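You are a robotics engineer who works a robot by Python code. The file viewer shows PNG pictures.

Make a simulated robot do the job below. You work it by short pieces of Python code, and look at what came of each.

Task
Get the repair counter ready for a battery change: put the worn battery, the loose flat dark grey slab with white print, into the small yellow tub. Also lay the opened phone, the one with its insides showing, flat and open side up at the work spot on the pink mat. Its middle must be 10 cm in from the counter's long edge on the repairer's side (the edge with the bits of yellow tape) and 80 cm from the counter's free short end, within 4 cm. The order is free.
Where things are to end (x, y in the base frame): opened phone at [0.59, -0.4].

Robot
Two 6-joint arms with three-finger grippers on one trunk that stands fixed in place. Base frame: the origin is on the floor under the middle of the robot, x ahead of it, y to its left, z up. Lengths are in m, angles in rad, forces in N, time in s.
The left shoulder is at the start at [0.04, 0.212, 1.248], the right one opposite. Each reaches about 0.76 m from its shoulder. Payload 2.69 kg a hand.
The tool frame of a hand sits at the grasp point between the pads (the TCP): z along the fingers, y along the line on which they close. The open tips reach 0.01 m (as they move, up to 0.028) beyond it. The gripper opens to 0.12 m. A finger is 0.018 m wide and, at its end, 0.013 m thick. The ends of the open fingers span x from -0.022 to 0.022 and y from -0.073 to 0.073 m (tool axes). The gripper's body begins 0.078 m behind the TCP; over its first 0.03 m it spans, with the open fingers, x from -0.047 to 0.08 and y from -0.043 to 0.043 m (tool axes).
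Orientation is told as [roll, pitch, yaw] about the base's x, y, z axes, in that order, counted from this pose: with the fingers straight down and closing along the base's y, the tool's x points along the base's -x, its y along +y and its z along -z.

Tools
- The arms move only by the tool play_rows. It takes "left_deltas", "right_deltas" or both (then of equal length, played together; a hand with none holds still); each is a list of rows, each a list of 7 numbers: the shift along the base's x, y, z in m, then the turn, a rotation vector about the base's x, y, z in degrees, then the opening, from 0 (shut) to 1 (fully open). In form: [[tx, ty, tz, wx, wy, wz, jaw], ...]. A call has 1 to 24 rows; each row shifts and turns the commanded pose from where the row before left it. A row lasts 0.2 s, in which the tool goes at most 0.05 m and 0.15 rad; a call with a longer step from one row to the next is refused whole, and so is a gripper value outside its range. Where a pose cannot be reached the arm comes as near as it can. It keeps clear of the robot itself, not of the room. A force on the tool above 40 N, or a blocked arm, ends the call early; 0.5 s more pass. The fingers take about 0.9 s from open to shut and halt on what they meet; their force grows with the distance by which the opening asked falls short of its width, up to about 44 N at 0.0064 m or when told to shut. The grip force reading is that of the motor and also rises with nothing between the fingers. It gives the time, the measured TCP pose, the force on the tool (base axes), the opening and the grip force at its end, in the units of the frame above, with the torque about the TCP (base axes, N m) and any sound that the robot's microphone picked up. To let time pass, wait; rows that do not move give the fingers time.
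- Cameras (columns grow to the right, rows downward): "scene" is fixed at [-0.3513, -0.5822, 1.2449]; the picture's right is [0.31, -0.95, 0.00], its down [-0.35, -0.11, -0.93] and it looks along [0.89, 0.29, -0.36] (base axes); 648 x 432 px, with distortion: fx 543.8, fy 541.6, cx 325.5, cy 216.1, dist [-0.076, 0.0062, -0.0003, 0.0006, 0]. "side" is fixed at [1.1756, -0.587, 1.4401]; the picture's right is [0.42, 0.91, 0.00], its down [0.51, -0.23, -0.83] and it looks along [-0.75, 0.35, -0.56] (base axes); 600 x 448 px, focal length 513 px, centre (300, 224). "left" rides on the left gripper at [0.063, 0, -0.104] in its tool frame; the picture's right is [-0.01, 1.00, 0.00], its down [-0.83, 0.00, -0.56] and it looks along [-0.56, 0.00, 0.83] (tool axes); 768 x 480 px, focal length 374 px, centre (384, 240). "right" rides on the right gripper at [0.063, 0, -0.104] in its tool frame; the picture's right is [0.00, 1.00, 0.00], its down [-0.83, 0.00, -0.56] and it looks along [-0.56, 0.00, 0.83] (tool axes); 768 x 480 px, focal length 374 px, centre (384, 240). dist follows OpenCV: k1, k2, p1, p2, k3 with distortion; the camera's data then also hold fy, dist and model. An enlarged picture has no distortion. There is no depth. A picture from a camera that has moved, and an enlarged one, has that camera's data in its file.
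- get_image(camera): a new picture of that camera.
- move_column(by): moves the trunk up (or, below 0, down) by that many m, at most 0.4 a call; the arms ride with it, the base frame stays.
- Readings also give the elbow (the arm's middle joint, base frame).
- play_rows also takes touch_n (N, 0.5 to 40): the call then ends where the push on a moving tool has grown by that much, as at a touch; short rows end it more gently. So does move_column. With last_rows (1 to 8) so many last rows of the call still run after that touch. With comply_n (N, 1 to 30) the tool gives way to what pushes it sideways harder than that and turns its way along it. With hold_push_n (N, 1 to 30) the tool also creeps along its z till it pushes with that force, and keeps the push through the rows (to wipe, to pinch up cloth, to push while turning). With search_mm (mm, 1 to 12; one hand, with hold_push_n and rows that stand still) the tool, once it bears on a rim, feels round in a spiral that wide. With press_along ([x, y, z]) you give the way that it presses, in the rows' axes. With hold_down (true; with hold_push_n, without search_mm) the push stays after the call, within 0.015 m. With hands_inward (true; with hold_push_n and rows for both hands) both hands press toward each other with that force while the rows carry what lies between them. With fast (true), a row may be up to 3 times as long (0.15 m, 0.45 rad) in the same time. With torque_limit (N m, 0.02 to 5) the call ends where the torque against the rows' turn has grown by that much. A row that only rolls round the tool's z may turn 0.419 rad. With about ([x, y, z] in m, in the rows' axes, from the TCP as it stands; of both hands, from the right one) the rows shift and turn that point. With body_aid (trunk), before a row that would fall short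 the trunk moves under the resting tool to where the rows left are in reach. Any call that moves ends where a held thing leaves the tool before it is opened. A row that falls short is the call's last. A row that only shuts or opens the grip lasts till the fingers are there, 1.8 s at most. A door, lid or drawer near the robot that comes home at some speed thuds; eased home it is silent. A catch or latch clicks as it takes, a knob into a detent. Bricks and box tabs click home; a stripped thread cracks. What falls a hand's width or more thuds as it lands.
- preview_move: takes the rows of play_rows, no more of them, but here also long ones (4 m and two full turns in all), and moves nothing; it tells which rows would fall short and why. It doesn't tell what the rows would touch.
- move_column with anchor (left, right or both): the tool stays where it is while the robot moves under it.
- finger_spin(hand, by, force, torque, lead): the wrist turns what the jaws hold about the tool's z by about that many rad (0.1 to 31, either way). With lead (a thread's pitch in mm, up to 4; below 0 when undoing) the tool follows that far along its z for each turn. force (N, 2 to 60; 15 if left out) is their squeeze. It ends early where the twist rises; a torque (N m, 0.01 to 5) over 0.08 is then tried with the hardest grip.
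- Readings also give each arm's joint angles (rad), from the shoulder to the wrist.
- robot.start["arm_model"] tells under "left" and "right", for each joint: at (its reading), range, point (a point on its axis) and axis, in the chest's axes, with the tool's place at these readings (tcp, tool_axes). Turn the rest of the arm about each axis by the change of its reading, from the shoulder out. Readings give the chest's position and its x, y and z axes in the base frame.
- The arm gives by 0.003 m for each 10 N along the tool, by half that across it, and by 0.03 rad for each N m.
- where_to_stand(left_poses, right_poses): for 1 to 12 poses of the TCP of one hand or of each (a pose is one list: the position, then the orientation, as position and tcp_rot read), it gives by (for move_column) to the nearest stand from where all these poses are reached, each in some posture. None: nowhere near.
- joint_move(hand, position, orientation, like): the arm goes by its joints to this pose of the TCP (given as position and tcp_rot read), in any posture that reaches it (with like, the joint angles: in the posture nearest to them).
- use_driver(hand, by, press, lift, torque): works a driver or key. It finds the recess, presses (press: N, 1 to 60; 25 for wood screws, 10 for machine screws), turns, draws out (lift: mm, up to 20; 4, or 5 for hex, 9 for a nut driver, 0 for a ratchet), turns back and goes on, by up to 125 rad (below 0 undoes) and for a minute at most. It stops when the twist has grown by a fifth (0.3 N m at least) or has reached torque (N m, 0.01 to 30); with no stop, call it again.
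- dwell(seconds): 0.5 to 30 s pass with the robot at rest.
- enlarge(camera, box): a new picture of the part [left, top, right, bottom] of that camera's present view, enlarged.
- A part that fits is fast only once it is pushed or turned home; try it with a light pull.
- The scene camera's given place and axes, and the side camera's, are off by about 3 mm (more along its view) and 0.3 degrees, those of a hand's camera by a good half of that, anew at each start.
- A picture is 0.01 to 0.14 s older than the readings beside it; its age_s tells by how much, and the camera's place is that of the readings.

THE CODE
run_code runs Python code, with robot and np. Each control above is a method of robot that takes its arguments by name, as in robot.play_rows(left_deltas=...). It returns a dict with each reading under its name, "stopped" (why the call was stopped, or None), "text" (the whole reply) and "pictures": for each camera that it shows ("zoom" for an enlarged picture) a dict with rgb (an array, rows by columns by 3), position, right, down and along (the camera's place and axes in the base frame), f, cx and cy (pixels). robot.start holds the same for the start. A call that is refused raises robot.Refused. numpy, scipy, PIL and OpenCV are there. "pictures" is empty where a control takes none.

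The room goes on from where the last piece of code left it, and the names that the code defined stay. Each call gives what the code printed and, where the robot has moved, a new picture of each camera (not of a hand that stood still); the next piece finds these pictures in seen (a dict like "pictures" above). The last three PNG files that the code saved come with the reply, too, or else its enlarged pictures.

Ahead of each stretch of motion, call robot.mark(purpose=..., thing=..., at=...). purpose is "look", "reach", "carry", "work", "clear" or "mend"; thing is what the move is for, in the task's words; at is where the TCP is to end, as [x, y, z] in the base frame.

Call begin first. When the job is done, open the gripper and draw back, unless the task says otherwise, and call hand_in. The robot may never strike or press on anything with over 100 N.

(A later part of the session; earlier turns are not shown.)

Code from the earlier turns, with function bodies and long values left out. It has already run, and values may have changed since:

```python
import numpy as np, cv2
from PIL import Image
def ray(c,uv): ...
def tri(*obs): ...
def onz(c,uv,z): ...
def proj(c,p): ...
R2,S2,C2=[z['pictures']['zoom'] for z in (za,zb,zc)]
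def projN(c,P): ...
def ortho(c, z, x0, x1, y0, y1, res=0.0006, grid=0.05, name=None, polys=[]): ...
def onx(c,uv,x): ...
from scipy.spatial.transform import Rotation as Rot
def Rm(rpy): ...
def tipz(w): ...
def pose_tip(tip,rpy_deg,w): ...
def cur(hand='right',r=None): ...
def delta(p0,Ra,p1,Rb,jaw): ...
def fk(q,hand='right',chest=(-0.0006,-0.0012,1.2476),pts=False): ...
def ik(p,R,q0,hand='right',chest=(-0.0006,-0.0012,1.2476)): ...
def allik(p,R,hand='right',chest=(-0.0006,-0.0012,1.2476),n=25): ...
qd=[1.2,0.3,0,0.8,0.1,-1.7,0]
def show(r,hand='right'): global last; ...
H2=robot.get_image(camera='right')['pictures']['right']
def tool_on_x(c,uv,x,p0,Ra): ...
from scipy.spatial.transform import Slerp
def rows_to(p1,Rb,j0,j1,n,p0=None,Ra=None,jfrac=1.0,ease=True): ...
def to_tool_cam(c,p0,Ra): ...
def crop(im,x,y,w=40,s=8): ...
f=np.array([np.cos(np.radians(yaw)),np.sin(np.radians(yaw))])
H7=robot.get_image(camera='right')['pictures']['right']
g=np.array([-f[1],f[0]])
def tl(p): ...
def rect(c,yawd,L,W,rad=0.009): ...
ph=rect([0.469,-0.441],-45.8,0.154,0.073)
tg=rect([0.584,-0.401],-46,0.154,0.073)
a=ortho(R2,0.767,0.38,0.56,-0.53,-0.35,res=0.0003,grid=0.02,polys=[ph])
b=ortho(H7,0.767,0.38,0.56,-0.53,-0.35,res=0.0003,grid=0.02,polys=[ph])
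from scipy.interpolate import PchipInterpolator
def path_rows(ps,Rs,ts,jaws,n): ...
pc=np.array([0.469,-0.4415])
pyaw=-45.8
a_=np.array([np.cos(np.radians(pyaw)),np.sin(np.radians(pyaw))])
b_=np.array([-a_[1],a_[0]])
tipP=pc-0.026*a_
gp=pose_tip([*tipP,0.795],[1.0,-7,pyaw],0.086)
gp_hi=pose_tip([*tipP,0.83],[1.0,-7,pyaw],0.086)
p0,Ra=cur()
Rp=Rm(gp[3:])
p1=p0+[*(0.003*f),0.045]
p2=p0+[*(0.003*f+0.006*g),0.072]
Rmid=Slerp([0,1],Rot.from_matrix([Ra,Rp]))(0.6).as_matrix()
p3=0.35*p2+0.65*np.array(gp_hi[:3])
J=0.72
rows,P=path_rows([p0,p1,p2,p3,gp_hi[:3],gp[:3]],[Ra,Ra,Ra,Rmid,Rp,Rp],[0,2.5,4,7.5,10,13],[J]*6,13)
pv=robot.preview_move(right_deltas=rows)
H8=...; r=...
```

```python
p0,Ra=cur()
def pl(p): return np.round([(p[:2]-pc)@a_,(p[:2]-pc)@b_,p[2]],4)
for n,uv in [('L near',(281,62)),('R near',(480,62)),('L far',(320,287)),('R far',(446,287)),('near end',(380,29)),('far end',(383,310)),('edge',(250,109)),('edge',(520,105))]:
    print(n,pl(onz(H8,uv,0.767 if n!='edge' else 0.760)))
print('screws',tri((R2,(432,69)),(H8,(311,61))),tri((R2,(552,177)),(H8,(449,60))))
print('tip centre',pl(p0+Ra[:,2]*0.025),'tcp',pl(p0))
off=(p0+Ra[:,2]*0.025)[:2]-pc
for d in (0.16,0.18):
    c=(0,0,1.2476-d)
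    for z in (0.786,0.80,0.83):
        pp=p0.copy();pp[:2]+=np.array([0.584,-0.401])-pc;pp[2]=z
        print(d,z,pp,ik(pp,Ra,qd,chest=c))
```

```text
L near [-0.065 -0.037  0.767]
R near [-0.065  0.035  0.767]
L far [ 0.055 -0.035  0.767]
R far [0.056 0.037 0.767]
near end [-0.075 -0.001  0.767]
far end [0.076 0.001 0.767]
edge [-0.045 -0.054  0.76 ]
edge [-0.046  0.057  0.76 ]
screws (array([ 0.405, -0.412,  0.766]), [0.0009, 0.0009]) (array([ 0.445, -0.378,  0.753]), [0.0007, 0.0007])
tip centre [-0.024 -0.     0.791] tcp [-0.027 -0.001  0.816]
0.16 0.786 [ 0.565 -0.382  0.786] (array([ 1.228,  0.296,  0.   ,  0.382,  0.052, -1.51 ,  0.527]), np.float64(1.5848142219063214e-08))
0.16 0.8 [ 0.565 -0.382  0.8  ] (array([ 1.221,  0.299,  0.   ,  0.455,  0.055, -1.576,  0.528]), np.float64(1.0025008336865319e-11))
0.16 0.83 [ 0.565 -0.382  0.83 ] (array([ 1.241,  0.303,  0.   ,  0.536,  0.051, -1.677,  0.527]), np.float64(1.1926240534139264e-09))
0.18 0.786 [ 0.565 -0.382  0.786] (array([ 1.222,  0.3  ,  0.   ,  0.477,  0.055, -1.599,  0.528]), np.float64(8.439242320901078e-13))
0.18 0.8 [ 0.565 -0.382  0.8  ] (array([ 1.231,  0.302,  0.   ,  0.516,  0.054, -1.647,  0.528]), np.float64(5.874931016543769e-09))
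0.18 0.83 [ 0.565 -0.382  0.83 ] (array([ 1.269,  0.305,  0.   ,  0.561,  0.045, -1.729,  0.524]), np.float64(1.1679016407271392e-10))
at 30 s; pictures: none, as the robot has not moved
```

```python
p0,Ra=cur()
Rb=Rm(np.radians([1.0,-7,-45.1]))
pt=p0+[*(-0.001*a_+0.0003*b_),0];pt[2]=0.7872
rows=rows_to(pt,Rb,0.72,0.72,4)
r=robot.play_rows(right_deltas=rows);show(r)
Zp=robot.enlarge(camera='side',box=[165,265,275,355])['pictures']['zoom']
if r['stopped'] is None and abs(r['right_force'][2])<2 and abs(r['right_position'][2]-0.7872)<0.0015:
    r=robot.play_rows(right_deltas=[[0,0,0,0,0,0,0.64],[0,0,0,0,0,0,0.54],[0,0,0,0,0,0,0]]);show(r)
    Zp=robot.enlarge(camera='side',box=[165,265,275,355])['pictures']['zoom']
    Zq=robot.enlarge(camera='scene',box=[340,260,440,330])['pictures']['zoom']
    H9=robot.get_image(camera='right')['pictures']['right']
```

```text
stopped None t 30.8
  position [0.4498, -0.4198, 0.7863]
  tcp_rot [0.017, -0.12, -0.793]
  force [0.5, -0.1, 1.1]
  torque [0.0, -0.02, -0.04]
  grip_width 0.0861
  finger_force 0.0
  joint angles [0.539, 0.511, 0.0, 1.253, 0.391, -1.721, 0.621]
  elbow [0.1975, -0.3538, 0.9709]
  chest [0.0004, 0.0002, 1.1736] left [0.5509, 0.2133, 0.9146]
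stopped None t 32.1
  position [0.4491, -0.4213, 0.7881]
  tcp_rot [0.019, -0.121, -0.791]
  force [-0.4, -0.3, 0.9]
  torque [0.06, -0.03, 0.0]
  grip_width 0.0719
  finger_force 43.2
  joint angles [0.538, 0.515, 0.0, 1.258, 0.396, -1.723, 0.621]
  elbow [0.1955, -0.355, 0.9688]
  chest [0.0003, 0.0003, 1.1736] left [0.5508, 0.2134, 0.9147]
at 32 s; pictures: scene, right, side, 118_zoom.png, 120_zoom.png, 121_zoom.png
```

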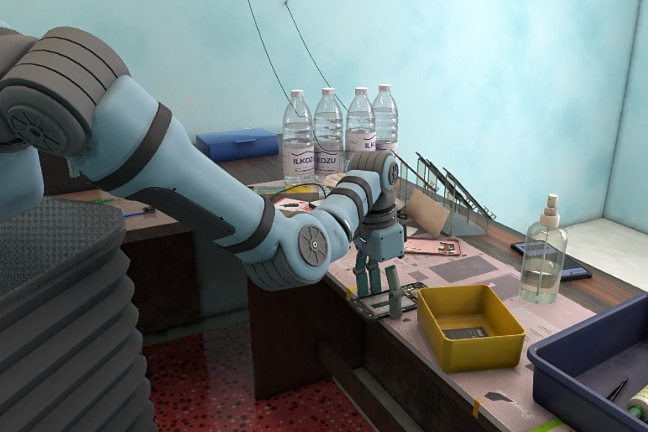

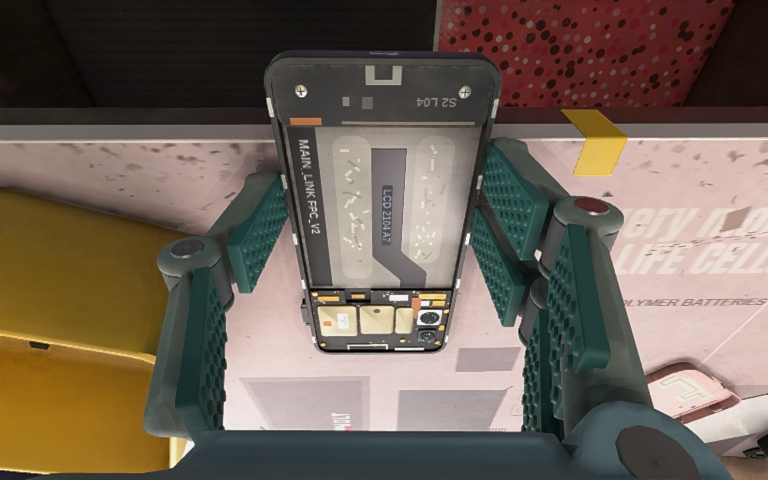

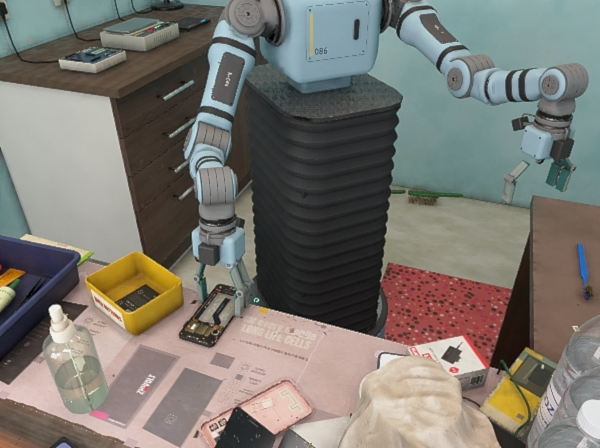

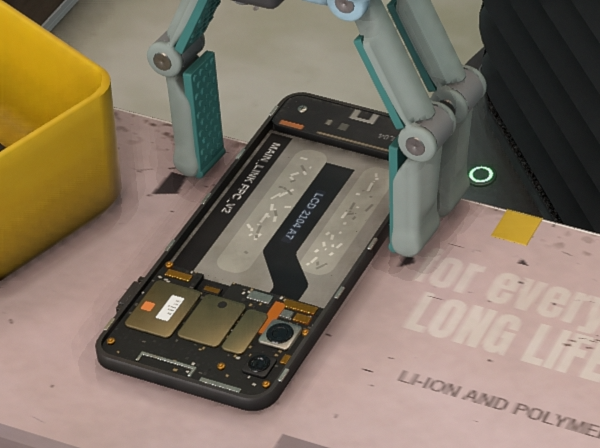

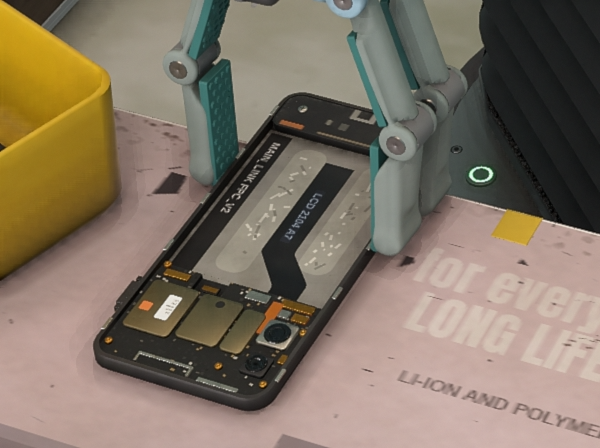

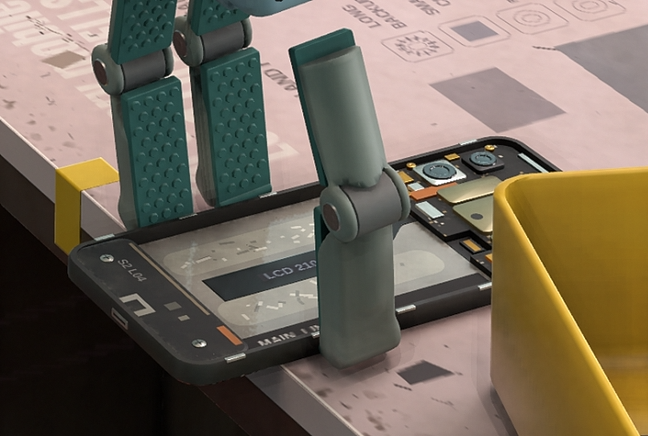

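```python
pG,RG=cur()
cs=[onz(H9,uv,0.767) for uv in [(267,92),(499,92),(310,328),(452,328),(382,56),(381,353)]]
for c_ in cs: print(pl(c_))
pcG=pc+a_*(pl(cs[4])[0]+pl(cs[5])[0])/2+b_*np.mean([pl(c_)[1] for c_ in cs[:4]]);print(pcG)
goal=np.array([0.584,-0.401]);D=goal-pcG
pE=pG+[*D,0];print(pE)
robot.mark(purpose='carry',thing='opened phone',at=[float(v) for v in pE])
rows=[[0,0,0.002,0,0,0,0],[0.001,0,0.005,0,0,0,0],[0.004,0.001,0.006,0,0,0,0]]
r=robot.play_rows(right_deltas=rows);show(r)
Zp=robot.enlarge(camera='side',box=[165,265,275,355])['pictures']['zoom']
```

```text
[-0.065 -0.035  0.767]
[-0.065  0.035  0.767]
[ 0.053 -0.036  0.767]
[0.054 0.037 0.767]
[-0.075 -0.001  0.767]
[0.077 0.    0.767]
[ 0.47  -0.442]
[ 0.563 -0.38   0.788]
stopped None t 33.1
  position [0.4539, -0.4195, 0.8002]
  tcp_rot [0.019, -0.119, -0.791]
  force [-0.5, -0.6, -1.0]
  torque [0.02, 0.03, -0.01]
  grip_width 0.0719
  finger_force 43.7
  joint angles [0.569, 0.511, 0.0, 1.26, 0.389, -1.758, 0.62]
  elbow [0.2003, -0.3585, 0.9726]
  chest [0.0006, 0.0002, 1.1736] left [0.551, 0.2133, 0.9145]
at 33 s; pictures: scene, right, side, 125_zoom.png
```

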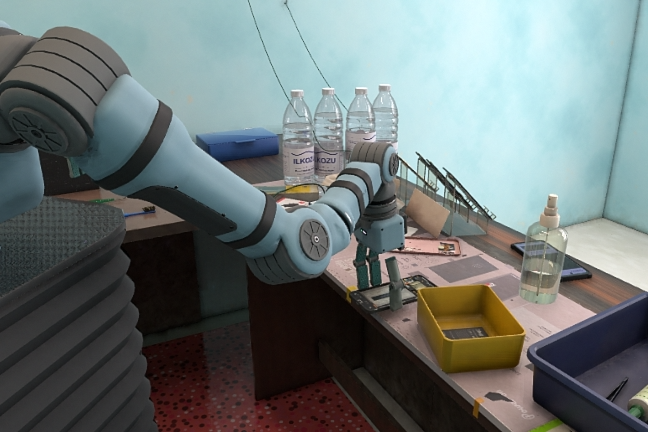

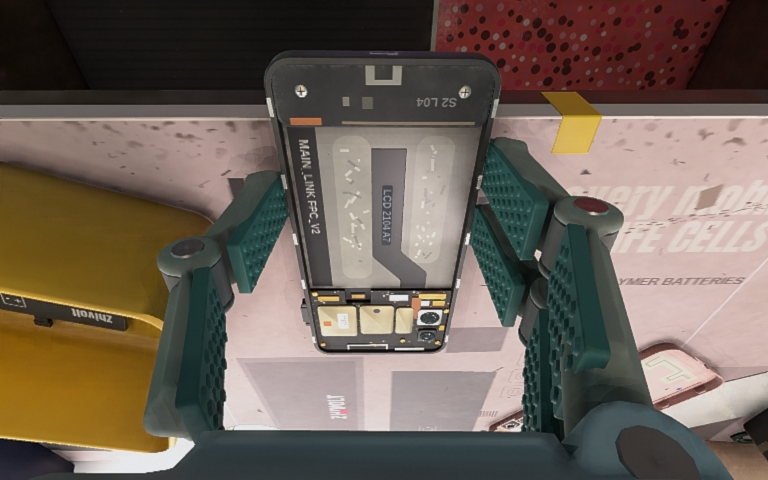

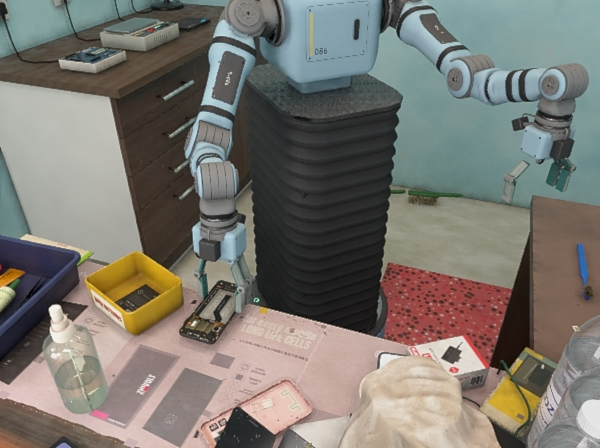

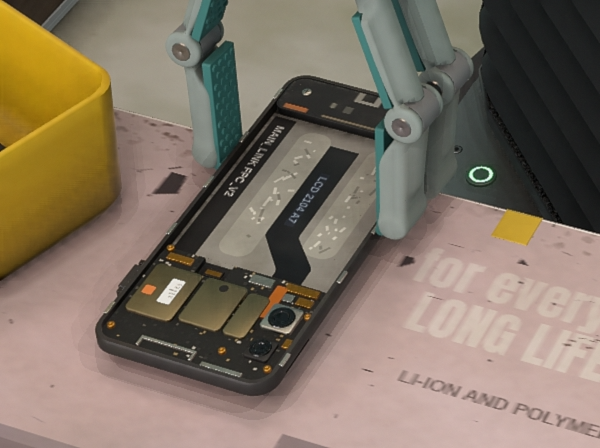

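```python
p0,Ra=cur()
pm=pG+[*(0.8*D),0];pm[2]=0.818
print(ik(pm,RG,qd,chest=(0,0,1.1736)),ik(pm,RG,qd,chest=(0,0,1.0736)))
rows=rows_to(pm,RG,0,0,6)
pv=robot.preview_move(right_deltas=rows);print(pv['text'])
if 'every row is in reach' in pv['text']:
    r=robot.play_rows(right_deltas=rows);show(r)
    if r['stopped'] is None:
        r=robot.move_column(by=-0.10,anchor='right');show(r)
```

```text
(array([ 0.998,  0.325,  0.   ,  0.623,  0.13 , -1.53 ,  0.527]), np.float64(1.5641861402490576e-08)) (array([ 1.084,  0.349,  0.   ,  0.865,  0.126, -1.855,  0.531]), np.float64(2.14960370290949e-08))
every row is in reach
stopped None t 34.6
  position [0.5393, -0.3882, 0.8176]
  tcp_rot [0.014, -0.124, -0.781]
  force [0.3, 0.2, -1.2]
  torque [0.01, -0.01, -0.01]
  grip_width 0.0719
  finger_force 43.3
  joint angles [0.979, 0.325, 0.0, 0.661, 0.129, -1.548, 0.524]
  elbow [0.286, -0.3076, 1.0398]
  chest [0.0006, 0.0002, 1.1736] left [0.551, 0.2132, 0.9145]
stopped None t 36.8
  position [0.5401, -0.3894, 0.817]
  tcp_rot [0.015, -0.124, -0.781]
  force [1.1, -0.8, -1.0]
  torque [0.02, 0.04, -0.01]
  grip_width 0.0719
  finger_force 43.2
  joint angles [1.077, 0.349, 0.0, 0.883, 0.124, -1.866, 0.524]
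  elbow [0.2943, -0.3137, 0.9702]
  chest [0.0003, -0.0013, 1.0733] left [0.5512, 0.2114, 0.816]
at 37 s; pictures: scene, right, left, side
```

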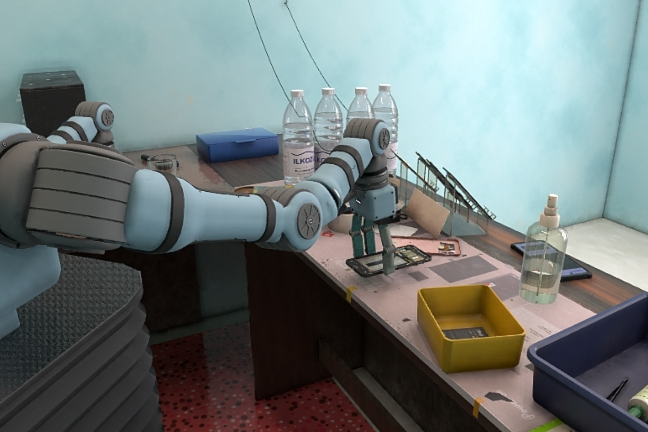

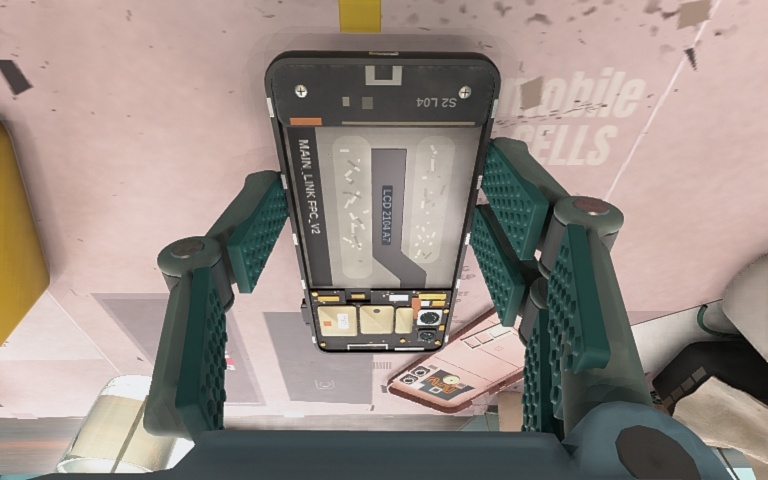

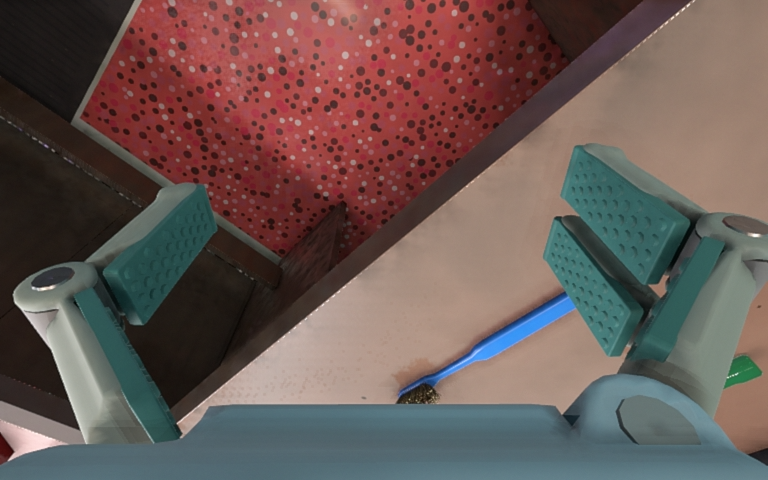

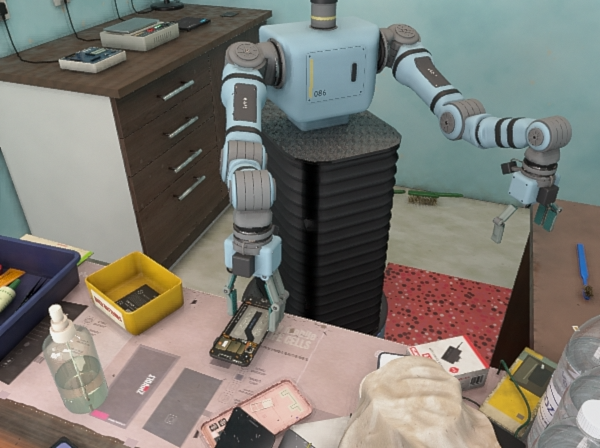

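```python
p0,Ra=cur()
pe=pE.copy();pe[2]=0.793
pmid=0.2*p0+0.8*pe;pmid[2]=0.807
rows,P=path_rows([p0,pmid,pe],[Ra,RG,RG],[0,2.5,5],[0,0,0],5)
pv=robot.preview_move(right_deltas=rows+[[0,0,-0.007,0,0,0,0]]);print(pv['text'])
if 'every row is in reach' in pv['text']:
    r=robot.play_rows(right_deltas=rows);show(r)
    if r['stopped'] is None and r['right_force'][2]<1.5:
        r=robot.play_rows(right_deltas=[[0,0,-0.0015,0,0,0,0]]*2+[[0,0,-0.001,0,0,0,0]]*6,touch_n=2.5);show(r)
Zp=robot.enlarge(camera='side',box=[185,290,325,430])['pictures']['zoom']
Zq=robot.enlarge(camera='scene',box=[335,215,475,305])['pictures']['zoom']
```

```text
every row is in reach
stopped None t 38.1
  position [0.5637, -0.3786, 0.7934]
  tcp_rot [0.021, -0.121, -0.792]
  force [0.3, -0.1, -1.2]
  torque [0.0, 0.01, 0.02]
  grip_width 0.0719
  finger_force 43.4
  joint angles [1.185, 0.3, 0.0, 0.567, 0.07, -1.651, 0.527]
  elbow [0.3086, -0.3004, 0.9955]
  chest [0.0003, -0.0012, 1.0734] left [0.5511, 0.2114, 0.8155]
stopped stopped in row 8 (right hand): the force on the tool changed by as much as was asked; the commanded pose now lies on the row's line, as far along as the tool got t 40.3
  position [0.5623, -0.3794, 0.7878]
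  tcp_rot [0.019, -0.121, -0.792]
  force [-0.5, 0.3, 1.0]
  torque [0.05, 0.09, -0.02]
  grip_width 0.0719
  finger_force 42.9
  joint angles [1.183, 0.3, 0.0, 0.541, 0.07, -1.625, 0.525]
  elbow [0.3086, -0.3004, 0.9955]
  chest [0.0, -0.0011, 1.0734] left [0.5509, 0.2116, 0.8155]
at 40 s; pictures: scene, right, side, 134_zoom.png, 135_zoom.png
```

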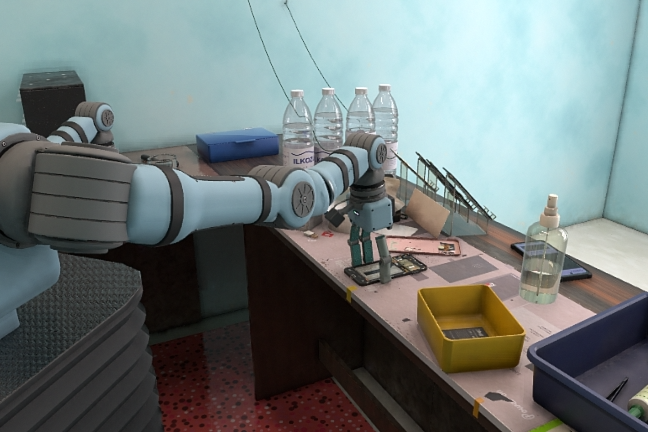

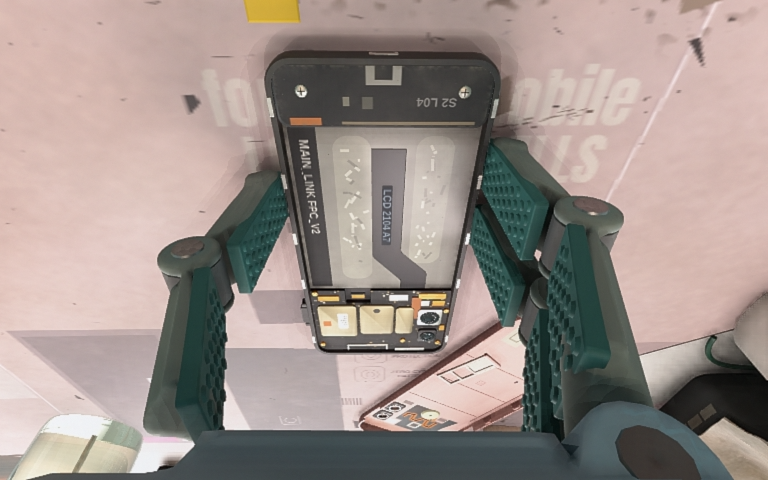

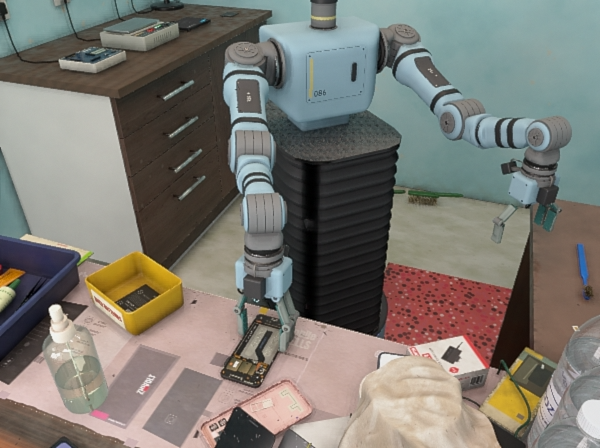

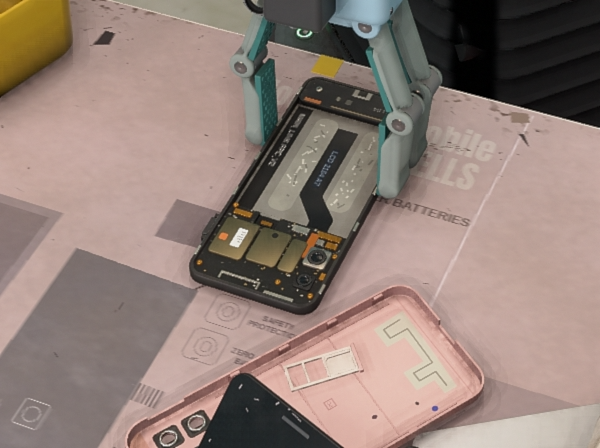

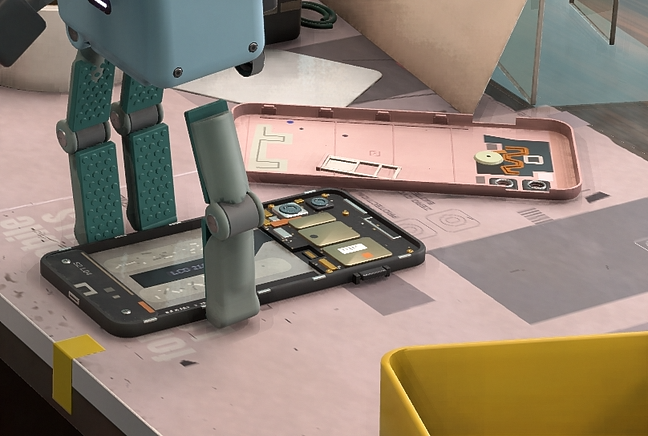

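```python
p0,Ra=cur()
robot.mark(purpose='clear',thing='opened phone',at=[float(p0[0]-0.012),float(p0[1]+0.008),float(p0[2]+0.18)])
rows=[[0,0,0,0,0,0,0.75],[-0.001,0.001,0.008,0,0,0,0.85],[-0.005,0.003,0.02,0,0,0,1],[-0.006,0.004,0.022,0,0,0,1]]
r=robot.play_rows(right_deltas=rows);show(r)
if r['stopped'] is None:
    HF=robot.get_image(camera='right')['pictures']['right']
    r=robot.move_column(by=0.13);show(r)
SF=robot.enlarge(camera='side',box=[60,220,400,448])['pictures']['zoom']
CF=robot.enlarge(camera='scene',box=[320,215,560,380])['pictures']['zoom']
```

```text
stopped None t 41.8
  position [0.5501, -0.3719, 0.8357]
  tcp_rot [0.023, -0.128, -0.797]
  force [0.6, 0.5, -0.1]
  torque [0.03, -0.02, 0.0]
  grip_width 0.1197
  finger_force 0.1
  joint angles [1.134, 0.307, 0.0, 0.85, 0.089, -1.88, 0.555]
  elbow [0.3052, -0.3012, 0.9823]
  chest [-0.0001, -0.001, 1.0734] left [0.5508, 0.2116, 0.8156]
stopped None t 43.9
  position [0.5503, -0.3711, 0.9656]
  tcp_rot [0.02, -0.121, -0.797]
  force [0.6, 0.2, -0.7]
  torque [-0.04, 0.0, 0.01]
  grip_width 0.1197
  finger_force 0.0
  joint angles [1.141, 0.305, 0.0, 0.84, 0.087, -1.88, 0.555]
  elbow [0.3045, -0.3017, 1.1108]
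  chest [-0.0005, 0.0002, 1.2022] left [0.5524, 0.2122, 0.9439]
at 44 s; pictures: scene, right, left, side, 140_zoom.png, 141_zoom.png
```

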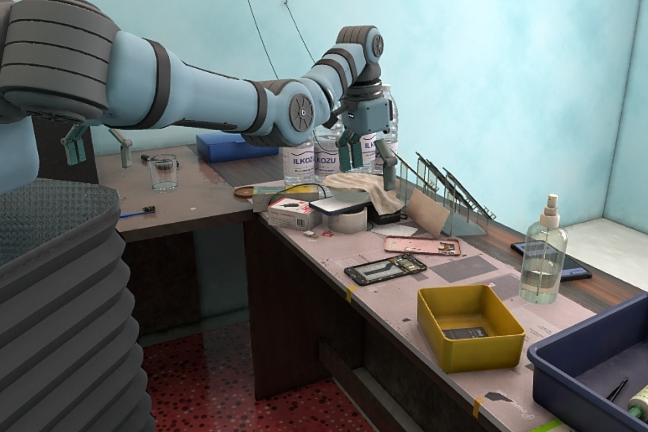

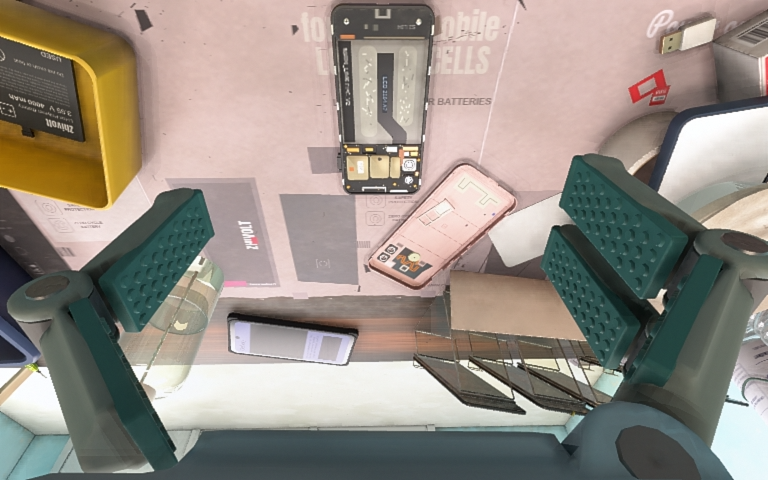

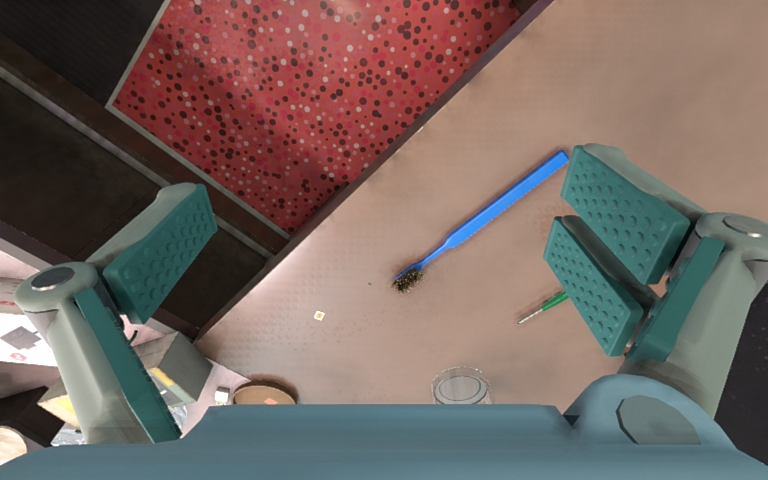

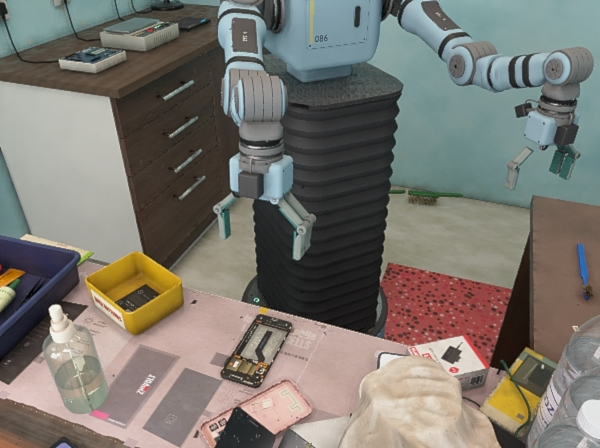

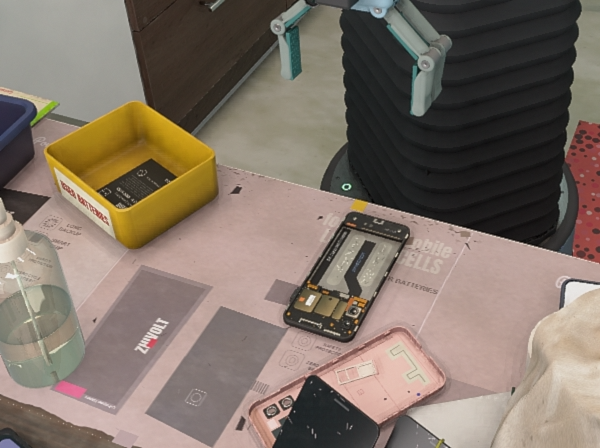

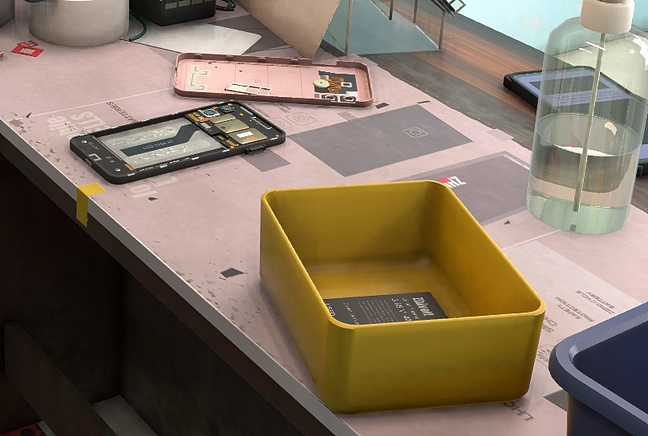

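```python
HL=seen['right']
n_,f_=onz(HL,(383,5),0.767),onz(HL,(381,193),0.767)
m=(n_+f_)/2;print('middle',m,'error',np.hypot(m[0]-0.59,m[1]+0.4),'in from edge',(m[0]-m[1]-0.8445)/np.sqrt(2))
A=robot.start['pictures']['side']['rgb'][200:].astype(float);Bm=seen['side']['rgb'][200:].astype(float)
dif=np.clip(np.abs(A-Bm)*3,0,255)
Image.fromarray(np.vstack([A,Bm,dif]).astype('uint8')).save('cmp.png')
```

```text
middle [ 0.584 -0.4    0.767] error 0.006456442285124504 in from edge 0.09800092818485949
at 44 s; pictures: cmp.png
```

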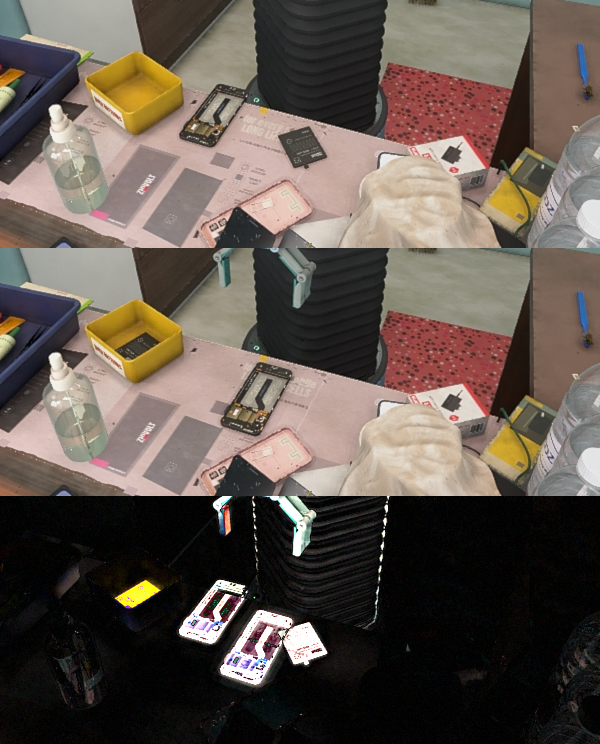

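Request:
hand_in()

```text
Handed in.
```

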